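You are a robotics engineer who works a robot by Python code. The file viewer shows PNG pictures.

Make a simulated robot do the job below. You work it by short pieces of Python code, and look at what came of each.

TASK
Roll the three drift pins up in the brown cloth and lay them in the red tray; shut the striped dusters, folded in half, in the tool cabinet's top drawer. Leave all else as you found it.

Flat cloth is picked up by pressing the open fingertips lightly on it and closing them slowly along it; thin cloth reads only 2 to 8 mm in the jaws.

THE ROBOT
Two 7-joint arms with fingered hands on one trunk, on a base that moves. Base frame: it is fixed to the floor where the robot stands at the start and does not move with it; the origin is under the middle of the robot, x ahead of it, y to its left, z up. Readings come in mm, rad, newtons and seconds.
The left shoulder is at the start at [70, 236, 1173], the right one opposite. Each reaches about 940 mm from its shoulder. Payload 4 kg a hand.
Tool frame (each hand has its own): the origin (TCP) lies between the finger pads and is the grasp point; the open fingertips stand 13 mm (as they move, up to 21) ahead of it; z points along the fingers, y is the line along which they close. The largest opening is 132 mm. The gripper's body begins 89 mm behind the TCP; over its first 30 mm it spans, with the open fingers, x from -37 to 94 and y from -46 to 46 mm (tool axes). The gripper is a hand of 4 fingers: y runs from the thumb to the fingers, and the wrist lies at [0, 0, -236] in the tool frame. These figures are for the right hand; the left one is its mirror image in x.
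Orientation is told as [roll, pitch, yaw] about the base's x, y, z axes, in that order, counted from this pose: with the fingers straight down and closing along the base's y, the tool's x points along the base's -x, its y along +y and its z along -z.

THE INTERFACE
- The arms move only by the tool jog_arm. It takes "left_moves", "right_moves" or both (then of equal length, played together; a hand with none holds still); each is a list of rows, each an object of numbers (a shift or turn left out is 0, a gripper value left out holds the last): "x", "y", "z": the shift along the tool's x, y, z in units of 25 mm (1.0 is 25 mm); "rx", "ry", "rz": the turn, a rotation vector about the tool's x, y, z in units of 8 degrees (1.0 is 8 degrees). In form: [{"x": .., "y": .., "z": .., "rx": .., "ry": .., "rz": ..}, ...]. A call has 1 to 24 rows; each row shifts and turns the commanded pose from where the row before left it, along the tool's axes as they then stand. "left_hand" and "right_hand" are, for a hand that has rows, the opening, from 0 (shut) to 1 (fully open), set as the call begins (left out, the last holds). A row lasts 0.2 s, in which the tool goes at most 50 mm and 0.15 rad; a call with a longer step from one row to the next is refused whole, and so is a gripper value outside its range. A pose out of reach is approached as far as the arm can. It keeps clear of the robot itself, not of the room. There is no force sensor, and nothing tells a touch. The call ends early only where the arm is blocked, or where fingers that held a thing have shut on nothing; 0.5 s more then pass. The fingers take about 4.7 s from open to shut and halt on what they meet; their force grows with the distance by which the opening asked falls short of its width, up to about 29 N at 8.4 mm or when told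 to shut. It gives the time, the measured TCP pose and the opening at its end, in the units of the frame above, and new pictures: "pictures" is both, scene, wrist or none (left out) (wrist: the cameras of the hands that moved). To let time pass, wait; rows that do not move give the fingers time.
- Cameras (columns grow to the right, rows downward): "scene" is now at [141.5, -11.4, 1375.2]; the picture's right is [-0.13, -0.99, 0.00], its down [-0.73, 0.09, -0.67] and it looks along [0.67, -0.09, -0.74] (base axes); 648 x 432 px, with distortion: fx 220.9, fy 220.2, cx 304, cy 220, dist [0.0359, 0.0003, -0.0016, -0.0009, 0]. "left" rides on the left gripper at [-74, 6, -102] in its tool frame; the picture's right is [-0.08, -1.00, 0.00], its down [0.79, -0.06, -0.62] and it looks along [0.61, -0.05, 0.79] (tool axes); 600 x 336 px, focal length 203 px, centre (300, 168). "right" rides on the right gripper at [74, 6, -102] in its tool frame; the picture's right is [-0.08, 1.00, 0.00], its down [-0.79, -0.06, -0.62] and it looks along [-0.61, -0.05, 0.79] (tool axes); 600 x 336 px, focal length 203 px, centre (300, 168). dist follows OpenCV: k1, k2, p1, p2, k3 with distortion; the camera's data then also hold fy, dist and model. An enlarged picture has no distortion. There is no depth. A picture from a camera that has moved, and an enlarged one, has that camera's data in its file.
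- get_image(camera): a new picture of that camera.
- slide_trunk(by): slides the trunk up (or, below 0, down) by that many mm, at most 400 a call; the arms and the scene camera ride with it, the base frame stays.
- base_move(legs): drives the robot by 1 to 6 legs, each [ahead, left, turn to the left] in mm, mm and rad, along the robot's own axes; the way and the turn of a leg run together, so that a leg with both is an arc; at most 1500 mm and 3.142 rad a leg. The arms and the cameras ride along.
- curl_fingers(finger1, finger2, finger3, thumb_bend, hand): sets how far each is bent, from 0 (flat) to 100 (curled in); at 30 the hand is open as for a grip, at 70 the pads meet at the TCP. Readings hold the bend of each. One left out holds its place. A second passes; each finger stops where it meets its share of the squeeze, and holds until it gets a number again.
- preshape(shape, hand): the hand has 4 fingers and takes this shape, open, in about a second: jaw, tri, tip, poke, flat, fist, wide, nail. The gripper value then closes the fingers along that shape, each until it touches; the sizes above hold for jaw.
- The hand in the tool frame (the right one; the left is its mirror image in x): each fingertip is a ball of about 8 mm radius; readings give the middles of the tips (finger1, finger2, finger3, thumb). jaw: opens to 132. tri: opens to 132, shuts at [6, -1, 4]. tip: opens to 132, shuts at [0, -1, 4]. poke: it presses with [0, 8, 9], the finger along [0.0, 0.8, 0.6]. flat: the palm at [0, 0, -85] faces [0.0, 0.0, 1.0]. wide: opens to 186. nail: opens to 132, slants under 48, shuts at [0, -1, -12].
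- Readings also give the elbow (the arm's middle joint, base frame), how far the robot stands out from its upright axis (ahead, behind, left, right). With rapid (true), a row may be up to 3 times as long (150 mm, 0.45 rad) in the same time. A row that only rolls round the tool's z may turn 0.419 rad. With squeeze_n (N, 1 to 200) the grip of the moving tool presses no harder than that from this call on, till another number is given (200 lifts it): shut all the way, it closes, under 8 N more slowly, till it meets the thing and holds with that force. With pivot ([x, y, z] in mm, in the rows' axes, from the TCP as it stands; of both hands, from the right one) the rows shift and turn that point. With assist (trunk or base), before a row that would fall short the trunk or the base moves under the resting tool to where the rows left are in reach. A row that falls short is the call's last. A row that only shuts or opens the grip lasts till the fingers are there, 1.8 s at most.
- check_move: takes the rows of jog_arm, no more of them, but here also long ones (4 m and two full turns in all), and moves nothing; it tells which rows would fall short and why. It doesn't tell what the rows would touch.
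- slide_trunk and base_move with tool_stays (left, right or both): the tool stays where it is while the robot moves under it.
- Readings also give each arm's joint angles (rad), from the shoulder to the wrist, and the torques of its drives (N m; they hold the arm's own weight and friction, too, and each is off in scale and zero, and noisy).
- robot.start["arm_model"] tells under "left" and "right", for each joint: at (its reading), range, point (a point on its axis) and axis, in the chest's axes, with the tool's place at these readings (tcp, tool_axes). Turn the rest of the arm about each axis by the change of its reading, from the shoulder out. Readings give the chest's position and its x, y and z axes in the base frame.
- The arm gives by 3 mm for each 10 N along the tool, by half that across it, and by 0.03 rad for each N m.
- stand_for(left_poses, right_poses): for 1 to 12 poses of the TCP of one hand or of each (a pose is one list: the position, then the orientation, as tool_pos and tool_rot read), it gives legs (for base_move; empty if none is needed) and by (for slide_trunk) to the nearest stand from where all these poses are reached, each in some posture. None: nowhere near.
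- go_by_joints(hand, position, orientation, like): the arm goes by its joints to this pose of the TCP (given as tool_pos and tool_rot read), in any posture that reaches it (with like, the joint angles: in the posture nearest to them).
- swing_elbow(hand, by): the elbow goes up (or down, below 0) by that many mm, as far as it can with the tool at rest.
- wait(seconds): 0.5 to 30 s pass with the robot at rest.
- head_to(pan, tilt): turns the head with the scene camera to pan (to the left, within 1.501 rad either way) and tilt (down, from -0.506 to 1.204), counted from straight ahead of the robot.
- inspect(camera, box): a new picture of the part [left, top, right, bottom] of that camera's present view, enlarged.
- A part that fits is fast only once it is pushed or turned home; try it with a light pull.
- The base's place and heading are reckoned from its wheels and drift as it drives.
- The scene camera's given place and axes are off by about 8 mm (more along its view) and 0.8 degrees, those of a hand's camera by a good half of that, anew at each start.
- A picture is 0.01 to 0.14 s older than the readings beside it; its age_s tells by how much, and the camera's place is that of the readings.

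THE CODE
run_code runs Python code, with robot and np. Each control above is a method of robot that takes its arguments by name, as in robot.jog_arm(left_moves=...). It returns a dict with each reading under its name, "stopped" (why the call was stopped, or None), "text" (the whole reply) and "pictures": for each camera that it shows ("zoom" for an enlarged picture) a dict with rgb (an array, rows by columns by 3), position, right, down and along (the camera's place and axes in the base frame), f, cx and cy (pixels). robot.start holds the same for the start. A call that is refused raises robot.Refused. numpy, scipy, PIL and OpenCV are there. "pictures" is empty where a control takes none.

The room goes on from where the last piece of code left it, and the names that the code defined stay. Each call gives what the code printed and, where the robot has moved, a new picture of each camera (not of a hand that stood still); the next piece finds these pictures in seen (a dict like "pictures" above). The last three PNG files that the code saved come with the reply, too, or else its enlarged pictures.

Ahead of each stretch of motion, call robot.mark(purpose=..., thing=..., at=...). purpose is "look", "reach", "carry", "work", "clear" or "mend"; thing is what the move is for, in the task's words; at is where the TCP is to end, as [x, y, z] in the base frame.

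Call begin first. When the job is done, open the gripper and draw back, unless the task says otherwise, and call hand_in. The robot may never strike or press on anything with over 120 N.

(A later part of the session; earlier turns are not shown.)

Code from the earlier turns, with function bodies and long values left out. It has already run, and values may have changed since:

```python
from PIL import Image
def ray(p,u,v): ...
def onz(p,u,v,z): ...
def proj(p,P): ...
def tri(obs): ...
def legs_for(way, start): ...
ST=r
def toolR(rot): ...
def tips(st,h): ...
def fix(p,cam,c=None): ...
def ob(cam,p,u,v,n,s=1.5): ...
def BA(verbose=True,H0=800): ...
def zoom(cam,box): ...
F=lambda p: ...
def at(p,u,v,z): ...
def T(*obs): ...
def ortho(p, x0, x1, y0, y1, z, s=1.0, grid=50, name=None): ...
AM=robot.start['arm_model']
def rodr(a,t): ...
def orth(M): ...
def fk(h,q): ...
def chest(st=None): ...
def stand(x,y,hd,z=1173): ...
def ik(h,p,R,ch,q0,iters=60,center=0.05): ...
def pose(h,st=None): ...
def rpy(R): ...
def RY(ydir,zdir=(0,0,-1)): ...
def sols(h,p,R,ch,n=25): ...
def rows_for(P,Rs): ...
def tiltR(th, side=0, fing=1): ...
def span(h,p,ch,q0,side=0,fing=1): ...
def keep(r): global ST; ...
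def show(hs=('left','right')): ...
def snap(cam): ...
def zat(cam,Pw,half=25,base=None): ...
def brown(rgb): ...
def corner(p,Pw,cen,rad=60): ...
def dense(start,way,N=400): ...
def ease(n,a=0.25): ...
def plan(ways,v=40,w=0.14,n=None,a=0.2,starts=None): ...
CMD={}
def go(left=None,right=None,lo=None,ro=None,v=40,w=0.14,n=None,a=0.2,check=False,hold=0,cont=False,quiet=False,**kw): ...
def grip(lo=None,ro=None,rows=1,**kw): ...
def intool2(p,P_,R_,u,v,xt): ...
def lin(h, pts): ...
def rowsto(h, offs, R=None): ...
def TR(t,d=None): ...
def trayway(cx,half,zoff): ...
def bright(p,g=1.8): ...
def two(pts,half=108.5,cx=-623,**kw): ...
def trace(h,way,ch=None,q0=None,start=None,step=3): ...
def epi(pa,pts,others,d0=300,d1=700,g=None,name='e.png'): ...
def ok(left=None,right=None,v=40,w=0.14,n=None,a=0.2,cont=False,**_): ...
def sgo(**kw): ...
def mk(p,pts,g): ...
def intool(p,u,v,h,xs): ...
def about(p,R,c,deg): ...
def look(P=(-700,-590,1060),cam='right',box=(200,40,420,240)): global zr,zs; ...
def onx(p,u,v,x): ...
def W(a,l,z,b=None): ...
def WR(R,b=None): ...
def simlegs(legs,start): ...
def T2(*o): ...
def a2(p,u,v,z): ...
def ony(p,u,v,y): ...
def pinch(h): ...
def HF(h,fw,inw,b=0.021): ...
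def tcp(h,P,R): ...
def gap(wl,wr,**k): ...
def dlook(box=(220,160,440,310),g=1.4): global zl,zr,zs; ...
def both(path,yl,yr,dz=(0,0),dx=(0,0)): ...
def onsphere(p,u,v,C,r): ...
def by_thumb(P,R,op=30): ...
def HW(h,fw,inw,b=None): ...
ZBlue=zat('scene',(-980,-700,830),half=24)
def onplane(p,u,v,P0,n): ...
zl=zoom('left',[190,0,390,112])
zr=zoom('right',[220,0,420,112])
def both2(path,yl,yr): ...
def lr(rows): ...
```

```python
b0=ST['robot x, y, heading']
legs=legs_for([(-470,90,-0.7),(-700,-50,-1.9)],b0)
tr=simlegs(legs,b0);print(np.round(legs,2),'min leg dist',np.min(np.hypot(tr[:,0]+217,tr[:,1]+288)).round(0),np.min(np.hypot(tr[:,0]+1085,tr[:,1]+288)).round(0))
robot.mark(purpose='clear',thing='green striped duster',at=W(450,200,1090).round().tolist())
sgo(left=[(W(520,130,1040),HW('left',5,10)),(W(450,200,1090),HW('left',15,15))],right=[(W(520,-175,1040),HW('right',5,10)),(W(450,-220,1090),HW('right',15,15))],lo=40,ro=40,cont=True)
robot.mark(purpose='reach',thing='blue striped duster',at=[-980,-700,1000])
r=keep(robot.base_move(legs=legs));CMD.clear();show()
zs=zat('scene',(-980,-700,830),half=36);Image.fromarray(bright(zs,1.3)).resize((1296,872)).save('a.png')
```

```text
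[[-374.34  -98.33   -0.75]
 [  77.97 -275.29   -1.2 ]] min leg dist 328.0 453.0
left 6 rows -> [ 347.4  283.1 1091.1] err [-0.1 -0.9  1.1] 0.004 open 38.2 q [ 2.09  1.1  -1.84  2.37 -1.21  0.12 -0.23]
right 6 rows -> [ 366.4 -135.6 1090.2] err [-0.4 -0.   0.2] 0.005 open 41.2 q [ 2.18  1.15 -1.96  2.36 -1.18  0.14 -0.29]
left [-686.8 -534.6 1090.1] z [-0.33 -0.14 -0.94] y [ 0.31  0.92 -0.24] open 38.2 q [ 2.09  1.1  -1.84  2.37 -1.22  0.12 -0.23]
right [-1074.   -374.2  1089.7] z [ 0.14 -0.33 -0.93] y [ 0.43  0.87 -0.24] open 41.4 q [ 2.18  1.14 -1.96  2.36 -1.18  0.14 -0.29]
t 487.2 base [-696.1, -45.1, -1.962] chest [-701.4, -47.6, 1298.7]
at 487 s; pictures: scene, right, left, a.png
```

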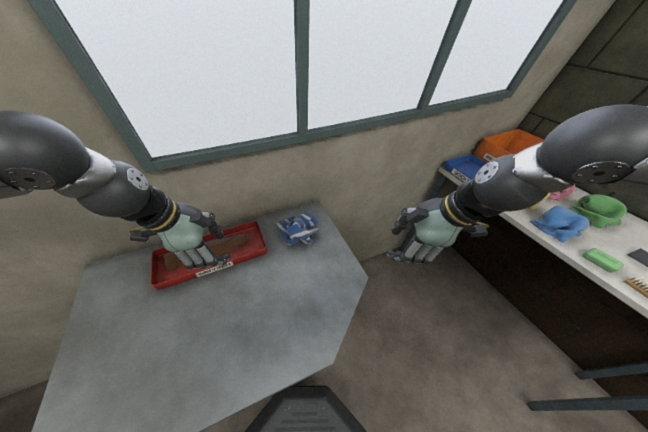

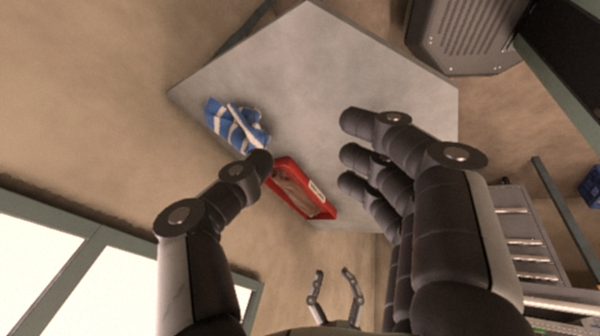

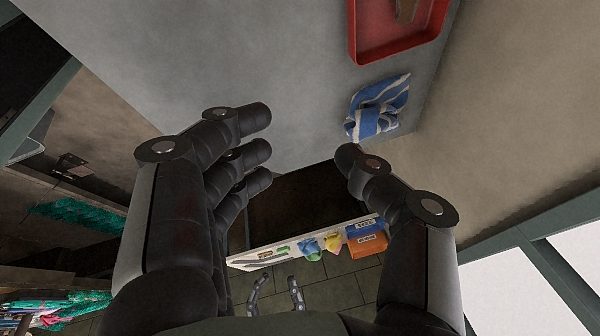

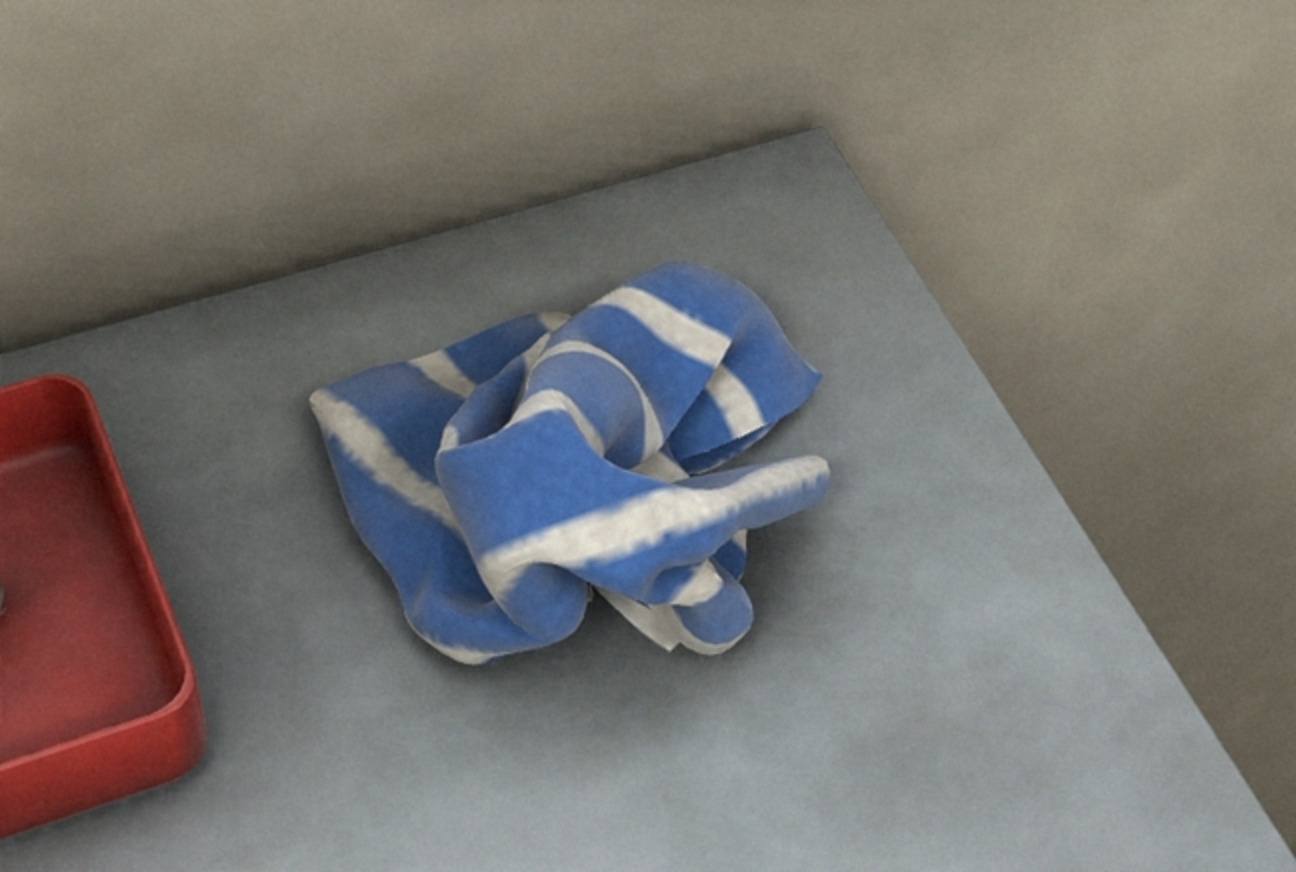

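```python
zb=zoom('scene',(500,150,648,270))
Image.fromarray(bright(zb,1.2)).save('e.png')
Pc=(-960,-700,830)
zr=zat('right',Pc,half=40);zl=zat('left',Pc,half=42)
Image.fromarray(bright(zr,1.2)).resize((1200,672)).save('a.png');Image.fromarray(bright(zl,1.6)).resize((1200,672)).save('b.png')
ZB2=zs;print(zr['rgb'].shape,zl['rgb'].shape)
```

```text
(336, 600, 3) (336, 600, 3)
at 487 s; pictures: e.png, a.png, b.png
```

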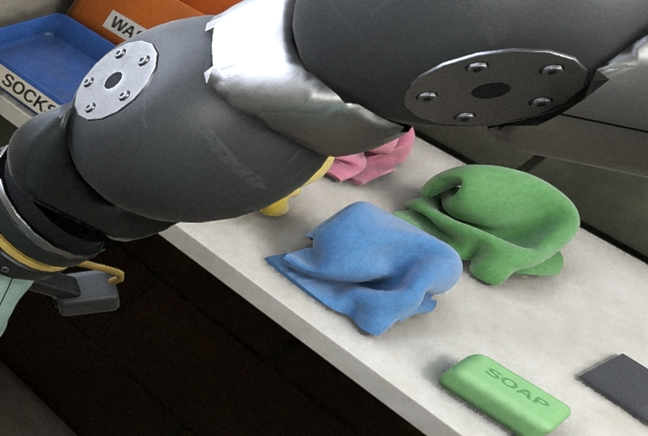

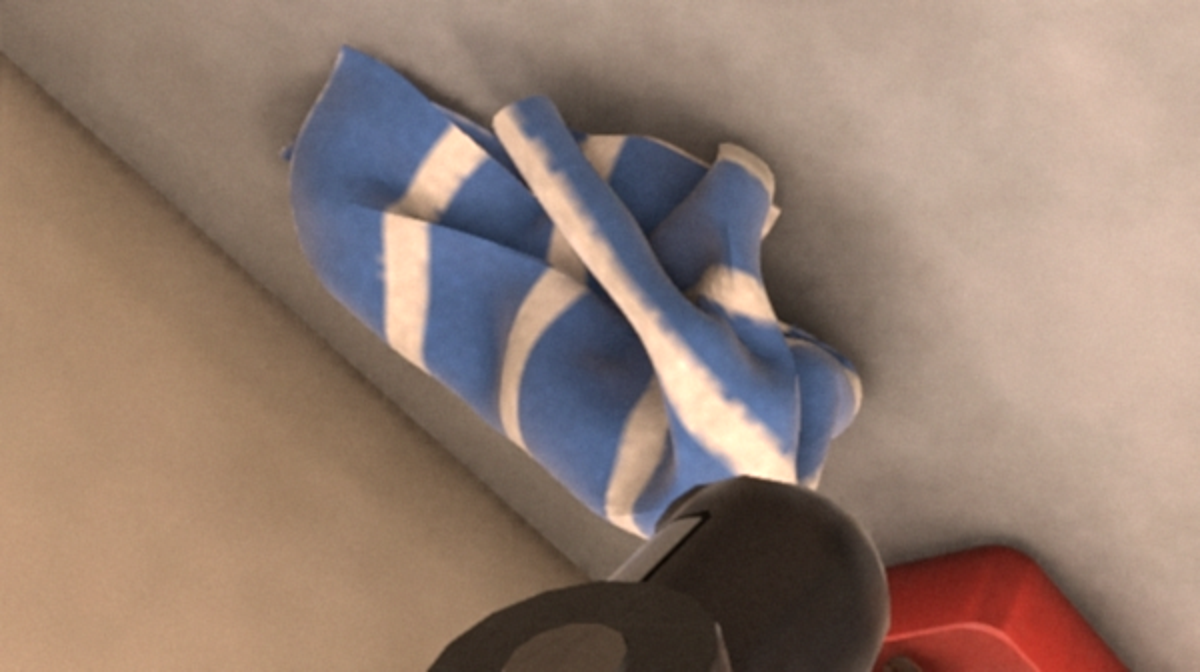

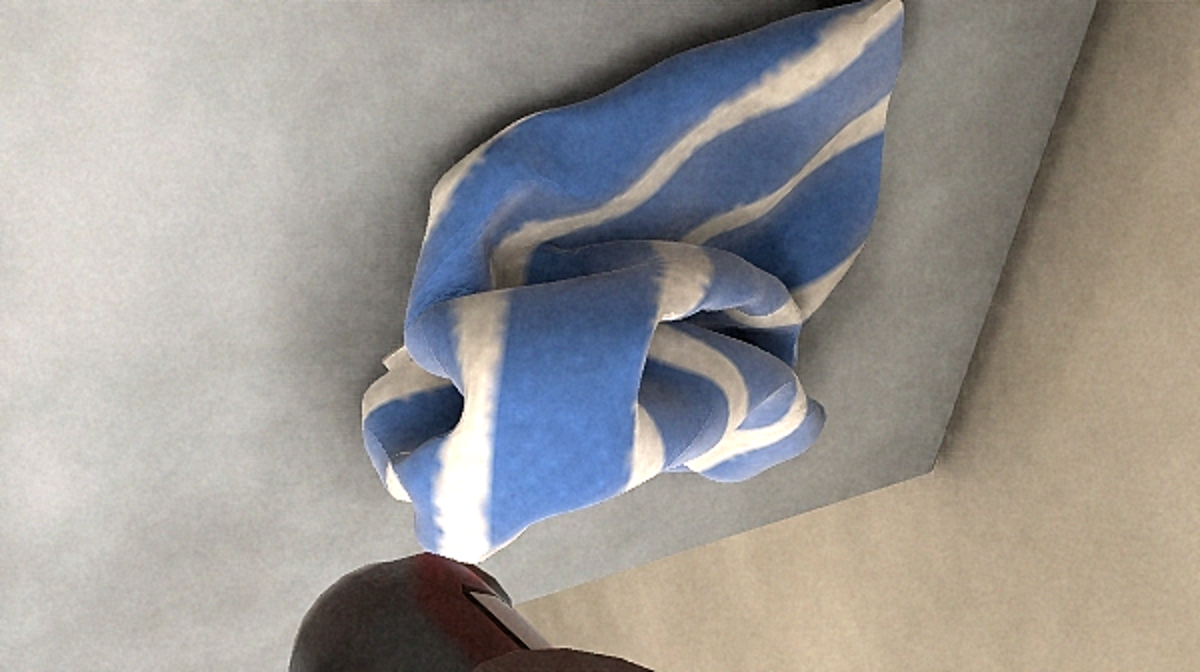

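```python
print('corner',T2((zs,822,375),(zr,345,47)))
print('corner w/ old',T2((zs,822,375),(ZBlue,878,492)))
print('stripe/hem',T2((zs,765,425),(zr,452,123)),T2((zs,735,438),(zr,490,155)))
print('crease',T2((zs,730,338),(zr,385,212)),T2((zs,715,368),(zr,432,222)))
print('horn',T2((zs,826,462),(zr,510,105)))
print('white corner',T2((zs,670,651),(zr,780,208),(zl,384,360)))
print('left tip',T2((zs,312,400),(zl,900,2)))
print('table corner',T2((zs,825,128),(zl,933,470)), a2(zs,825,128,800),a2(zl,933,470,800))
z1=zat('scene',(-1040,-720,830),half=18);Image.fromarray(bright(z1,1.3)).resize((1296,872)).save('a.png')
z2=zat('right',(-1040,-720,830),half=22);Image.fromarray(bright(z2,1.2)).resize((1200,672)).save('b.png')
```

```text
corner (array([-1058.098,  -727.019,   800.653]), array([0.5, 0.5]))
corner w/ old (array([-1057.436,  -719.542,   801.044]), array([6.2, 6.2]))
stripe/hem (array([-1027.808,  -710.427,   805.749]), array([0.2, 0.2])) (array([-1015.161,  -707.938,   806.585]), array([0.8, 0.8]))
crease (array([-1022.913,  -730.541,   831.501]), array([1., 1.])) (array([-1013.467,  -722.041,   828.875]), array([1., 1.]))
horn (array([-1031.748,  -671.84 ,   823.377]), array([2.3, 2.3]))
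white corner (array([-962.648, -639.302,  802.377]), array([2.5, 2.3, 3.9]))
left tip (array([-884.749, -774.617,  821.322]), array([2.8, 2.8]))
table corner (array([-1112.77 ,  -839.222,   807.183]), array([2.4, 2.4])) [-1115.4  -842.7   800. ] [-1126.   -848.4   800. ]
at 487 s; pictures: a.png, b.png
```

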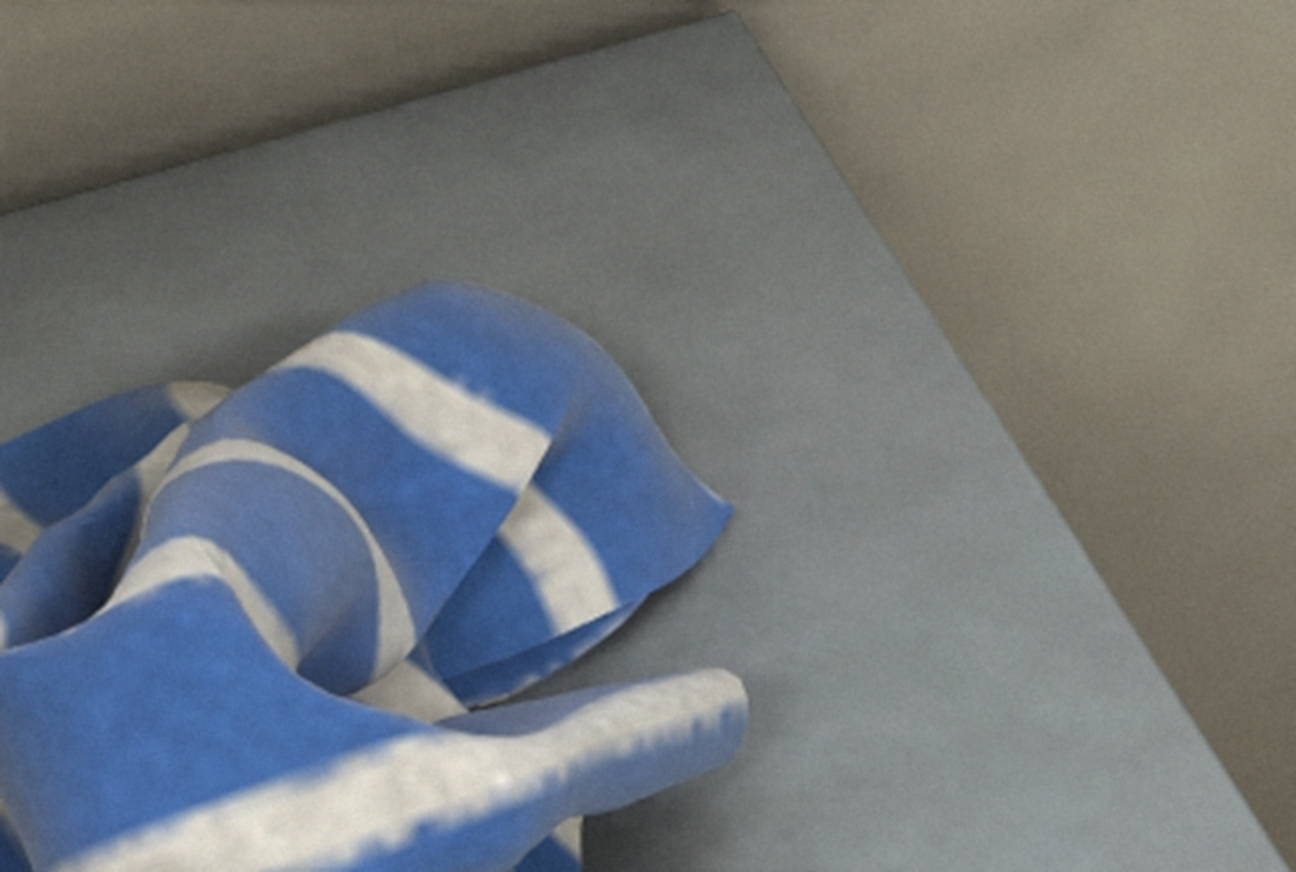

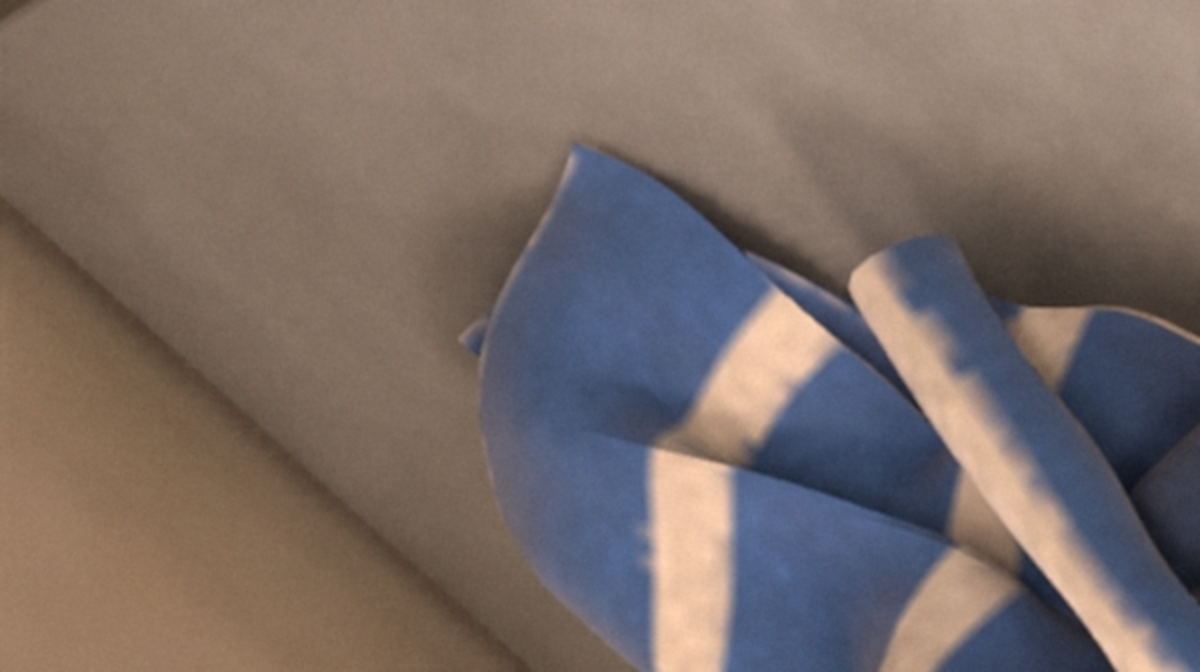

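```python
print(T2((z1,440,282),(zl,825,420)), T2((z1,560,420),(z2,600,435)))
Rg=RY((0.12,1,0),(0.0,-0.30,-1))
Pg=np.array([-1022,-748,825.])
print(Rg.round(2))
trace('right',[(Pg-75*Rg[:,2],Rg),(Pg,Rg)])
robot.mark(purpose='reach',thing='blue striped duster',at=Pg.tolist())
sgo(right=[((-1040,-600,1010),Rg),(Pg-70*Rg[:,2],Rg)],ro=66,v=45)
zr=zoom('right',(170,40,430,250));Image.fromarray(bright(zr,1.2)).resize((zr['rgb'].shape[1]*2,zr['rgb'].shape[0]*2)).save('a.png')
zs=zat('scene',(-1020,-735,850),half=36);Image.fromarray(bright(zs,1.3)).resize((1296,872)).save('b.png');show(('right',))
```

```text
(array([-1018.466,  -767.788,   839.801]), array([2.1, 2.1])) (array([-1027.583,  -735.432,   830.867]), array([1., 1.]))
[[-0.99  0.12  0.  ]
 [ 0.12  0.95 -0.29]
 [-0.04 -0.29 -0.96]]
right worst 30.9 margin 0.0 q [ 1.39 -0.21 -2.57  0.37 -0.57  0.6  -0.66] elbow [-986. -353. 1214.]
right 11 rows -> [-1021.6  -728.9   893. ] err [ 0.4 -1.   1. ] 0.003 open 64.9 q [ 1.56 -0.06 -2.2   0.65 -0.86  0.34 -0.9 ]
right [-1021.6  -728.9   893. ] z [-0.   -0.29 -0.96] y [ 0.12  0.95 -0.29] open 64.9 q [ 1.56 -0.06 -2.2   0.65 -0.86  0.34 -0.9 ]
t 490.5 base [-696.2, -45.1, -1.962] chest [-699.9, -49.5, 1298.7]
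at 491 s; pictures: scene, right, a.png, b.png
```

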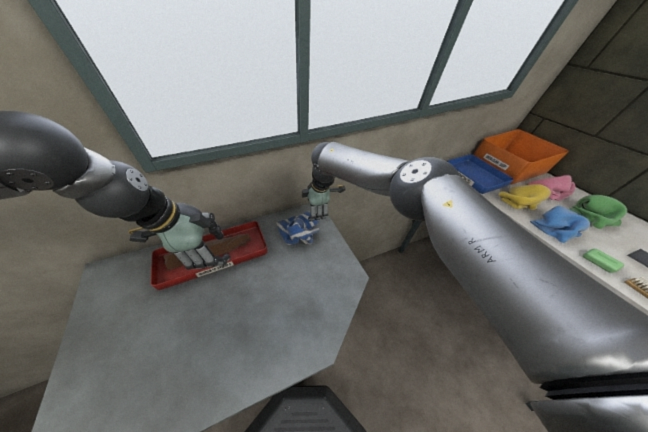

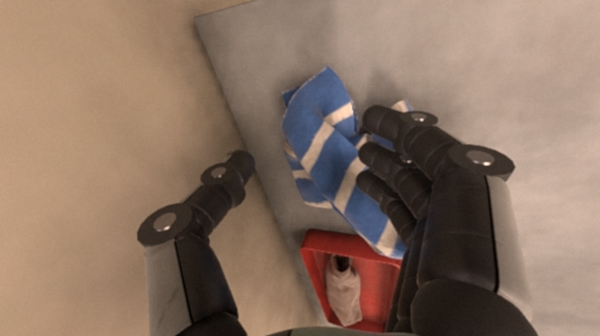

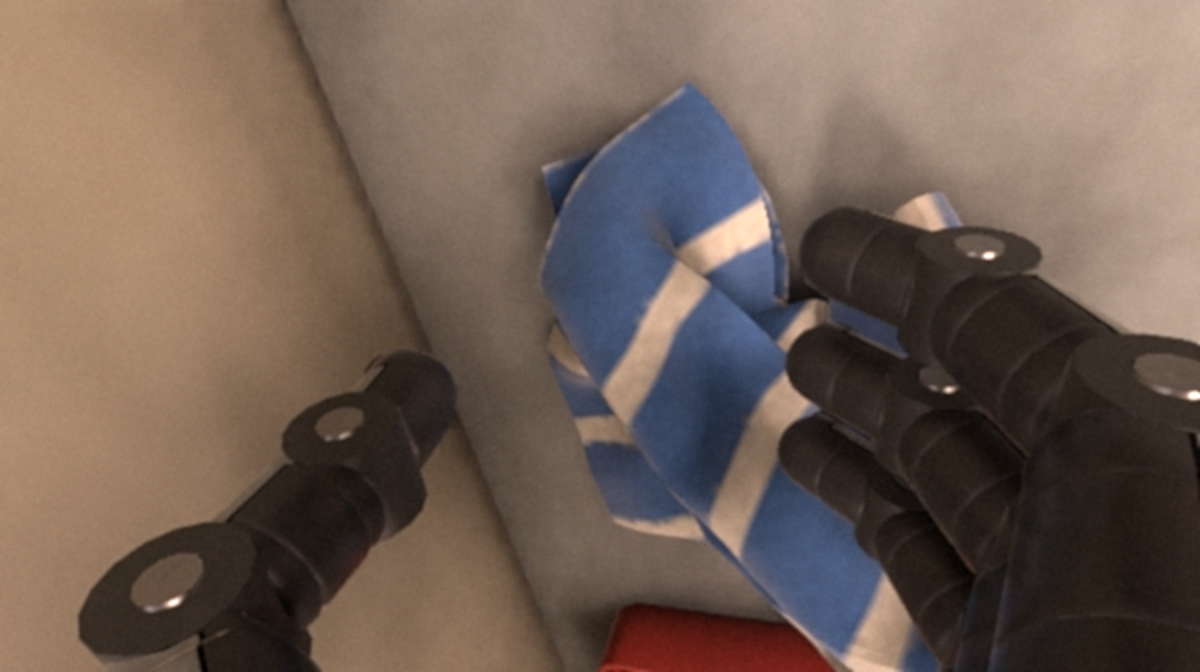

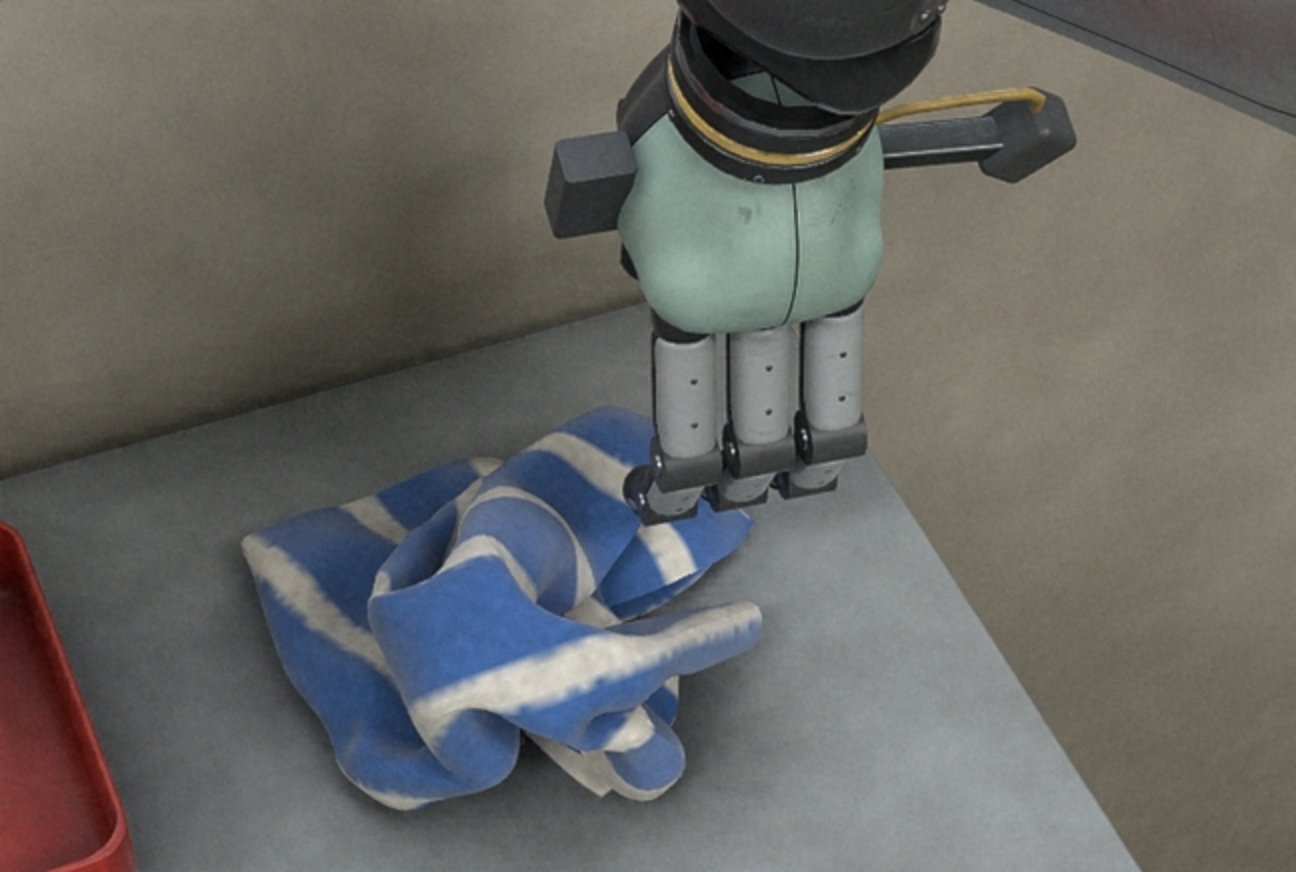

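```python
print('corner',T2((z1,733,510),(zr,688,85)))
print('crease',T2((z1,550,438),(zr,678,262)),T2((z1,520,493),(zr,712,285)))
print('under corner',a2(zr,543,168,803))
for uv in ((543,280),(604,395),(630,430),(710,515),(745,560)): print(uv,a2(zr,*uv,835),a2(zr,*uv,825))
print('stripe2',T2((z1,415,640),(zr,785,378)))
ch=chest();print(ch)
for dz in (0,-40,-70):
  for Rg in (RY((-0.25,1,0),(-0.0,-0.22,-1)),RY((-0.3,1,0),(-0.05,-0.17,-1))):
    trace('right',[((-1012,-748,827),Rg)],ch=(ch[0]+[0,0,dz],ch[1]))
```

```text
corner (array([-1056.595,  -728.18 ,   801.878]), array([2.4, 2.4]))
crease (array([-1021.438,  -729.503,   835.098]), array([1.7, 1.7])) (array([-1012.58 ,  -722.095,   832.292]), array([1.5, 1.5]))
under corner [-1038.4  -777.2   803. ]
(543, 280) [-1017.2  -771.1   835. ] [-1012.   -776.4   825. ]
(604, 395) [-975.2 -761.6  835. ] [-967.3 -766.3  825. ]
(630, 430) [-960.6 -755.6  835. ] [-951.6 -759.9  825. ]
(710, 515) [-921.3 -733.2  835. ] [-909.8 -736.1  825. ]
(745, 560) [-897.6 -722.7  835. ] [-884.6 -724.8  825. ]
stripe2 (array([-982.555, -702.484,  831.356]), array([3.8, 3.8]))
(array([-699.9,  -49.5, 1298.7]), array([[-0.383,  0.924, -0.   ],
       [-0.924, -0.383, -0.004],
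       [-0.004, -0.001,  1.   ]]))
right worst 57.1 margin 0.0 q [ 1.45 -0.21 -2.57  0.46 -0.59  0.65 -0.98] elbow [-988. -359. 1232.]
right worst 79.4 margin 0.0 q [ 1.46 -0.23 -2.57  0.46 -0.66  0.67 -1.04] elbow [-979. -360. 1235.]
right worst 46.9 margin 0.0 q [ 1.42 -0.28 -2.57  0.25 -0.73  0.76 -1.12] elbow [-962. -360. 1184.]
right worst 66.4 margin 0.0 q [ 1.33 -0.36 -2.57  0.03 -0.9   0.82 -1.32] elbow [-931. -354. 1159.]
right worst 29.7 margin 0.0 q [ 1.43 -0.31 -2.57  0.16 -0.82  0.82 -1.2 ] elbow [-951. -361. 1156.]
right worst 55.5 margin 0.0 q [ 1.44 -0.33 -2.57  0.17 -0.89  0.82 -1.27] elbow [-944. -362. 1161.]
at 491 s; pictures: none, as the robot has not moved
```

```python
print(np.round(AM['right']['range'],2))
for yd in ((0.12,1,0),(-0.15,1,0),(-0.35,1,0)):
  for zd in ((0,-0.3,-1),(0,-0.4,-1),(-0.1,-0.4,-1),(0.1,-0.4,-1),(0,-0.5,-1)):
    Rg=RY(yd,zd);print(yd,zd,end=' ')
    print(ok(right=[((-1010,-746,828),Rg)]))
```

```text
[[-1.15  2.97]
 [-0.4   2.57]
 [-2.57  2.57]
 [ 0.03  2.51]
 [-1.47  1.47]
 [-2.01  2.01]
 [-3.    3.  ]]
(0.12, 1, 0) (0, -0.3, -1) True
(0.12, 1, 0) (0, -0.4, -1) True
(0.12, 1, 0) (-0.1, -0.4, -1) True
(0.12, 1, 0) (0.1, -0.4, -1) True
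(0.12, 1, 0) (0, -0.5, -1) True
(-0.15, 1, 0) (0, -0.3, -1) True
(-0.15, 1, 0) (0, -0.4, -1) True
(-0.15, 1, 0) (-0.1, -0.4, -1) True
(-0.15, 1, 0) (0.1, -0.4, -1) True
(-0.15, 1, 0) (0, -0.5, -1) True
(-0.35, 1, 0) (0, -0.3, -1) CHECK: ['right hand would fall short: row 4 (row 4: joint 7 at its end (1 is at the shoulder); short by 5.0 mm and 0.035 rad; another posture of the arm reaches the last pose; with assist the robot looks for a place from which the rows are in reach)']
False
(-0.35, 1, 0) (0, -0.4, -1) True
(-0.35, 1, 0) (-0.1, -0.4, -1) True
(-0.35, 1, 0) (0.1, -0.4, -1) True
(-0.35, 1, 0) (0, -0.5, -1) True
at 491 s; pictures: scene
```

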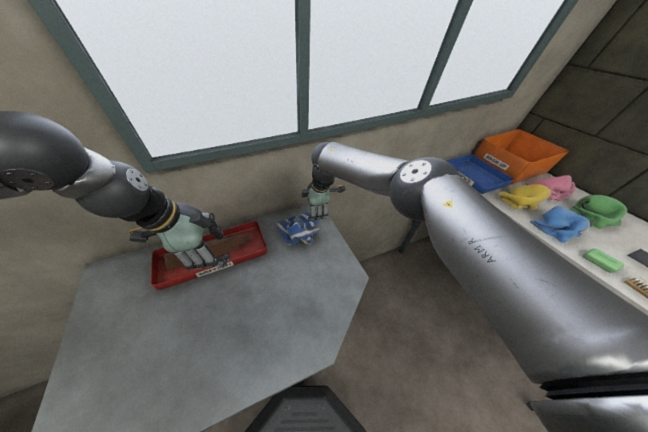

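```python
Rg=RY((-0.08,1,0),(0,-0.3,-1));Pg=np.array([-1012,-750,828.])
robot.mark(purpose='reach',thing='blue striped duster',at=Pg.tolist())
sgo(right=[(Pg-25*Rg[:,2]+[0,-3,0],Rg),(Pg,Rg)],ro=62,v=22,cont=True)
za=snap('right')
grip(ro=0,squeeze_n=16,rows=2)
print(ST['right_fingertips'])
zr=zoom('right',(170,40,430,250))
robot.mark(purpose='carry',thing='blue striped duster',at=[-900,-560,1290])
sgo(right=[((-1008,-738,900),Rg)],v=25,cont=True)
Image.fromarray(np.vstack([bright(za,1.2),bright(zr,1.2)])).save('a.png')
zs=zat('scene',(-1000,-720,860),half=36);Image.fromarray(bright(zs,1.3)).resize((1296,872)).save('b.png');show(('right',))
```

```text
right 4 rows -> [-1015.5  -746.9   828.6] err [-3.5  3.1  0.6] 0.036 open 61.9 q [ 1.34 -0.25 -2.56  0.24 -0.61  0.6  -0.94]
open 38.2 0.0 t 498.2
[[22.7, -6.8, 1.9], [-0.2, 8.9, 7.3], [-22.5, -7.5, 1.2], [0.0, -6.2, 3.9]]
right 3 rows -> [-1011.5  -730.4   901.6] err [-3.5  7.6  1.6] 0.033 open 0.0 q [ 1.52 -0.01 -1.96  0.68 -0.97  0.15 -1.24]
right [-1011.5  -730.4   901.6] z [ 0.   -0.32 -0.95] y [-0.08  0.94 -0.32] open 0.0 q [ 1.52 -0.01 -1.96  0.68 -0.97  0.15 -1.24]
t 499.9 base [-696.2, -45.1, -1.962] chest [-699.9, -49.7, 1299.0]
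at 500 s; pictures: scene, right, a.png, b.png
```

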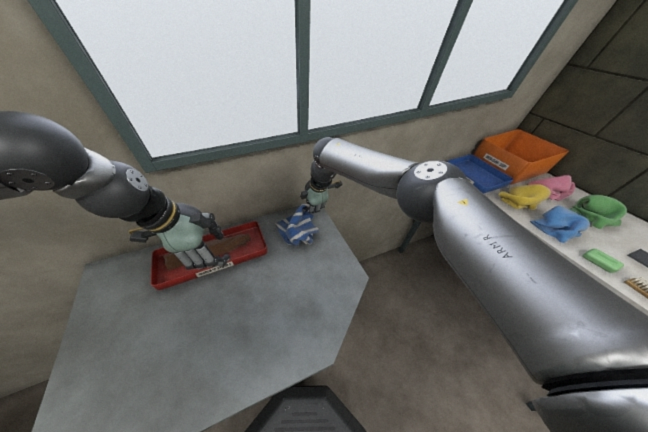

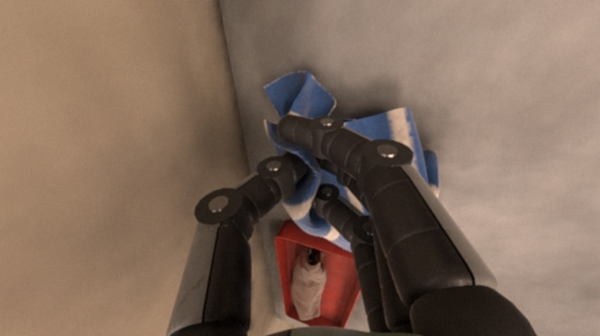

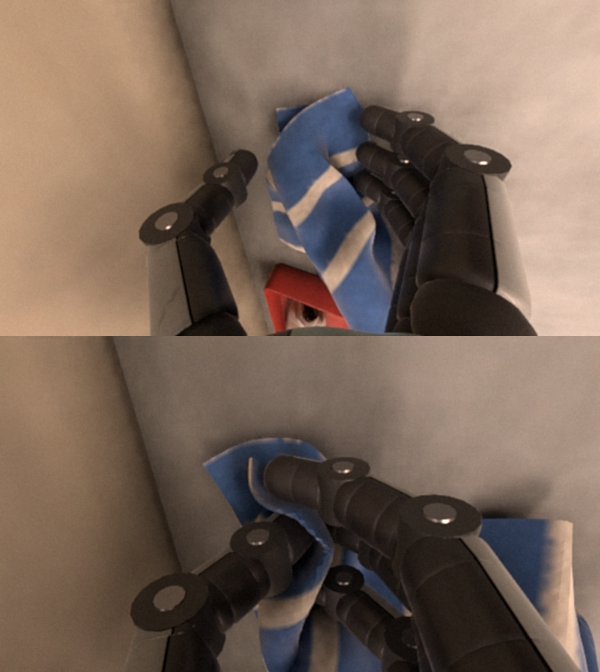

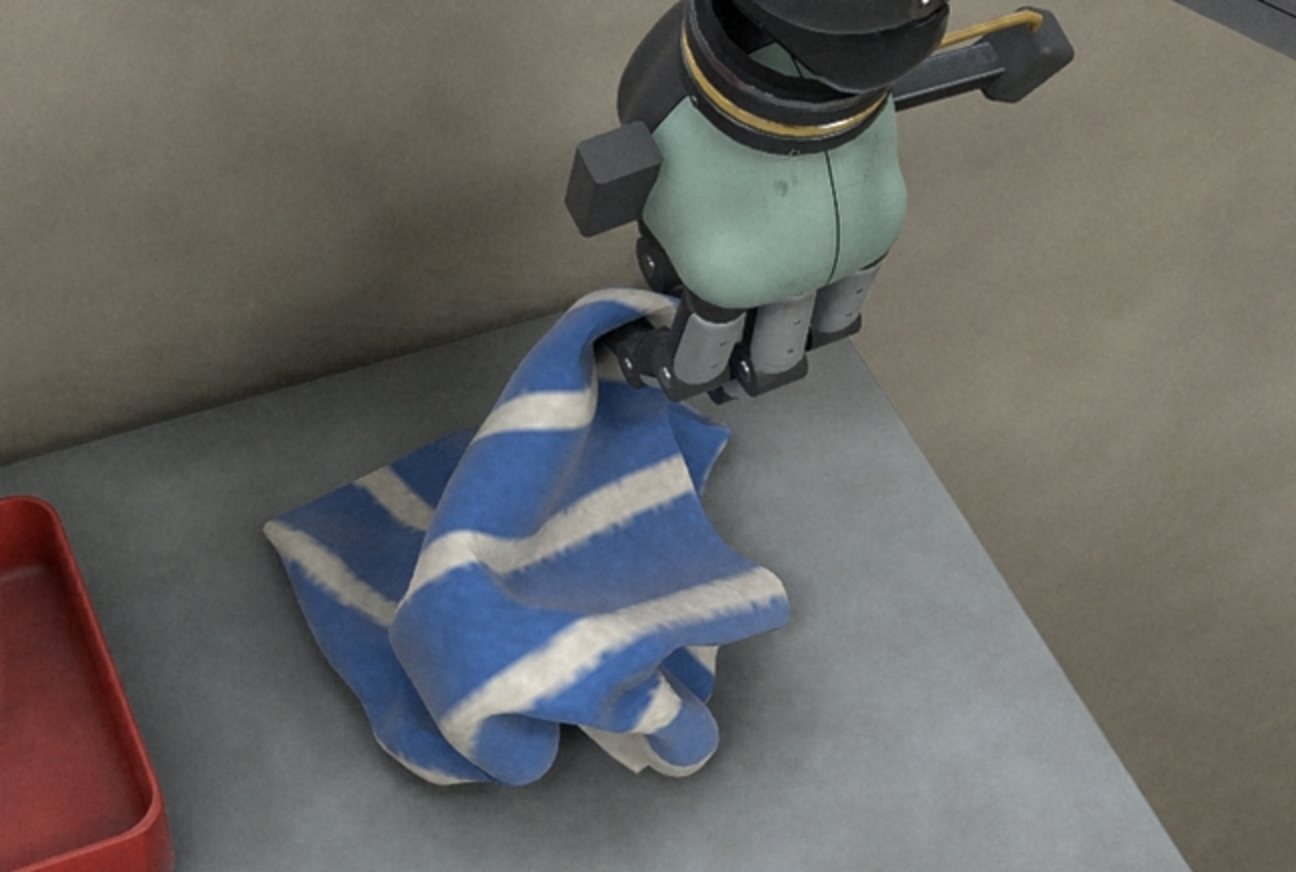

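```python
CMD.clear()
Rh_=HW('right',25,30)
way=[((-990,-690,1080),RY((0.1,1,0),(0.05,-0.35,-1))),(W(520,-40,1310),Rh_)]
trace('right',way)
robot.mark(purpose='carry',thing='blue striped duster',at=W(520,-40,1310).round().tolist())
sgo(right=way,v=40)
keep(robot.wait(seconds=0.5))
Pc=W(520,-40,1130)
zs=zat('scene',Pc,half=105);Image.fromarray(bright(zs,1.4)).resize((1296,872)).save('a.png')
zr=zoom('right',(170,40,430,250));zl=snap('left')
Image.fromarray(np.vstack([bright(zl,1.6),bright(zr,1.2)])).resize((1200,1344)).save('b.png');show()
```

```text
right worst 0.0 margin 0.27 q [ 2.28  0.71 -1.61  1.98 -1.12  0.36  0.06] elbow [-1211.  -143.  1484.]
right 14 rows -> [-932.6 -508.6 1309.1] err [-1.1  2.  -0.9] 0.01 open 0.0 q [ 2.18  0.71 -1.46  2.   -1.23  0.31  0.05]
left [-685.8 -534.9 1090.3] z [-0.33 -0.14 -0.94] y [ 0.31  0.92 -0.24] open 38.2 q [ 2.07  1.1  -1.83  2.37 -1.22  0.12 -0.23]
right [-932.4 -507.9 1309. ] z [ 0.29 -0.53 -0.8 ] y [ 0.53  0.78 -0.33] open 0.0 q [ 2.18  0.71 -1.46  2.   -1.23  0.31  0.05]
t 503.7 base [-696.2, -45.1, -1.962] chest [-700.4, -48.5, 1300.4]
at 505 s; pictures: scene, right, a.png, b.png
```

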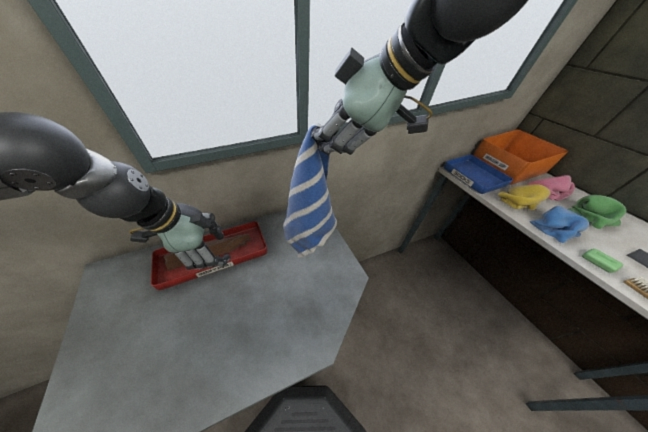

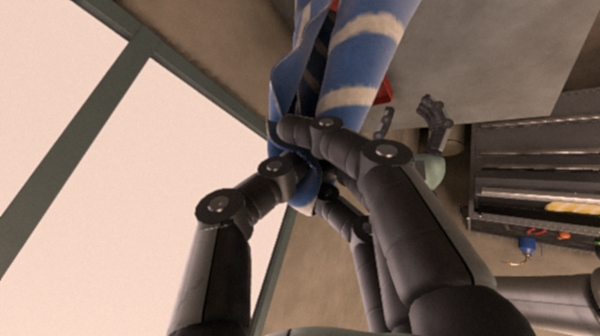

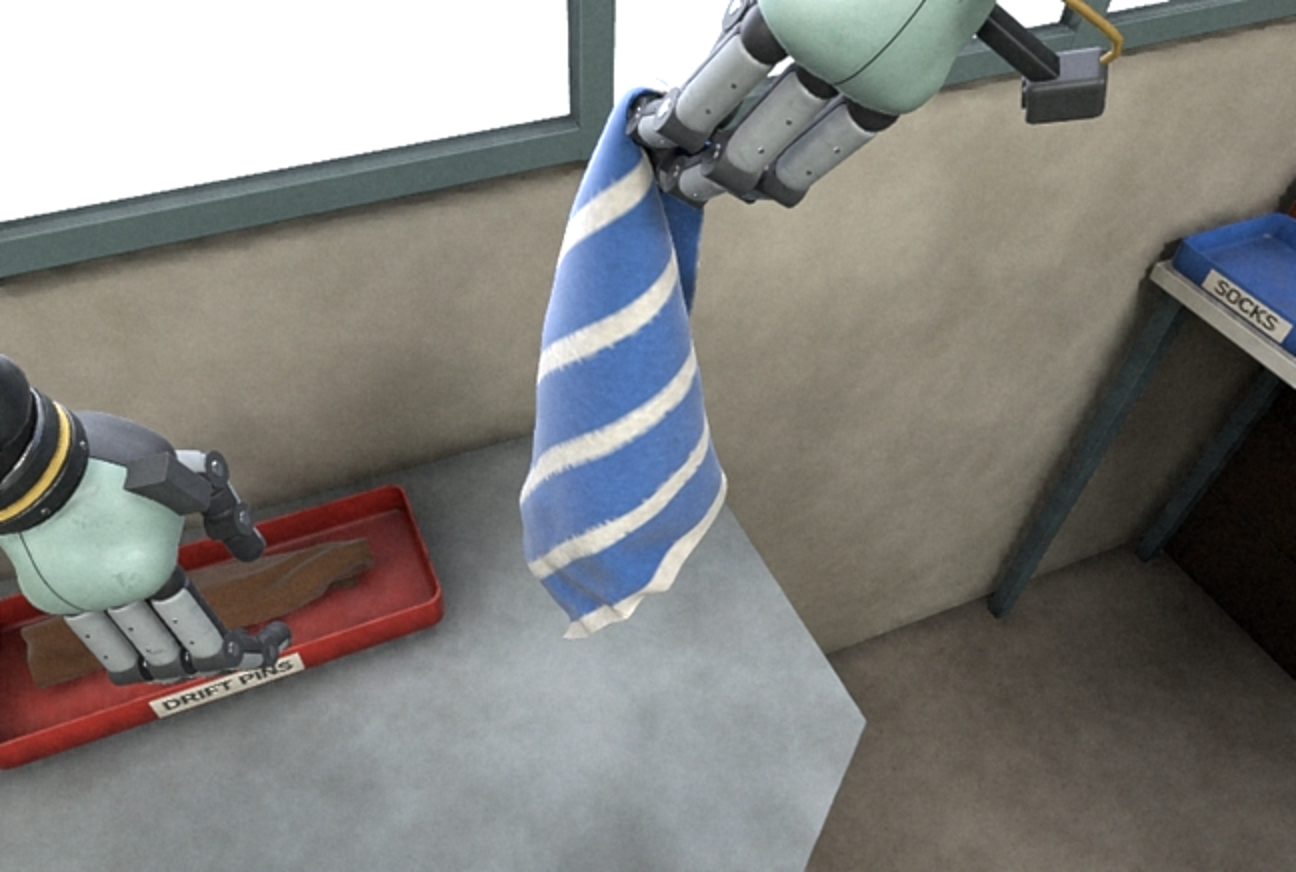

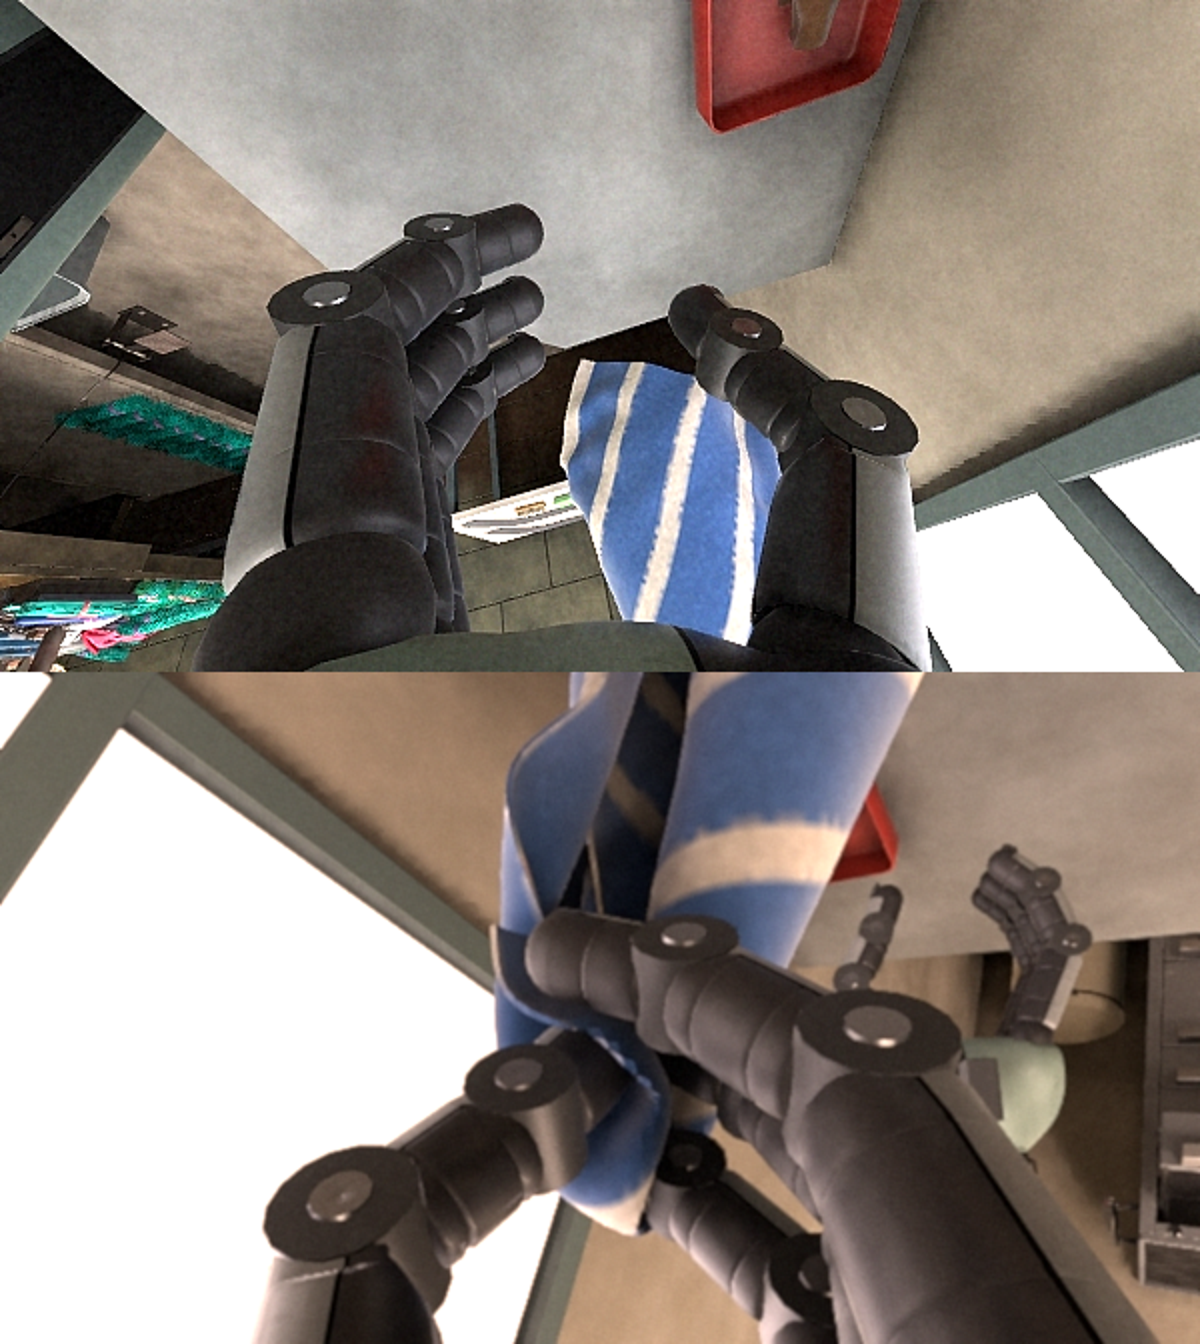

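```python
z2=zoom('right',(235,90,365,225));Image.fromarray(bright(z2,1.5)).resize((z2['rgb'].shape[1]*2,z2['rgb'].shape[0]*2)).save('a.png')
z1=zat('scene',pose('right')[0]+[0,0,-20],half=32);Image.fromarray(bright(z1,1.5)).resize((1296,872)).save('b.png')
z3=zoom('right',(240,0,440,130));Image.fromarray(bright(z3,1.5)).resize((z3['rgb'].shape[1]*2,z3['rgb'].shape[0]*2)).save('e.png')
print(ST['right_fingertips'],ST['right_bend'])
print('lowest',T2((zs,565,637),(zl,583,360)))
```

```text
[[23.4, -6.9, 0.8], [0.7, 10.2, 8.2], [-23.0, -6.7, 1.3], [0.2, -6.0, 3.5]] [76.0, 68.0, 76.0, 70.0]
lowest (array([-864.45 , -490.02 ,  987.017]), array([1.8, 1.8]))
at 507 s; pictures: a.png, b.png, e.png
```

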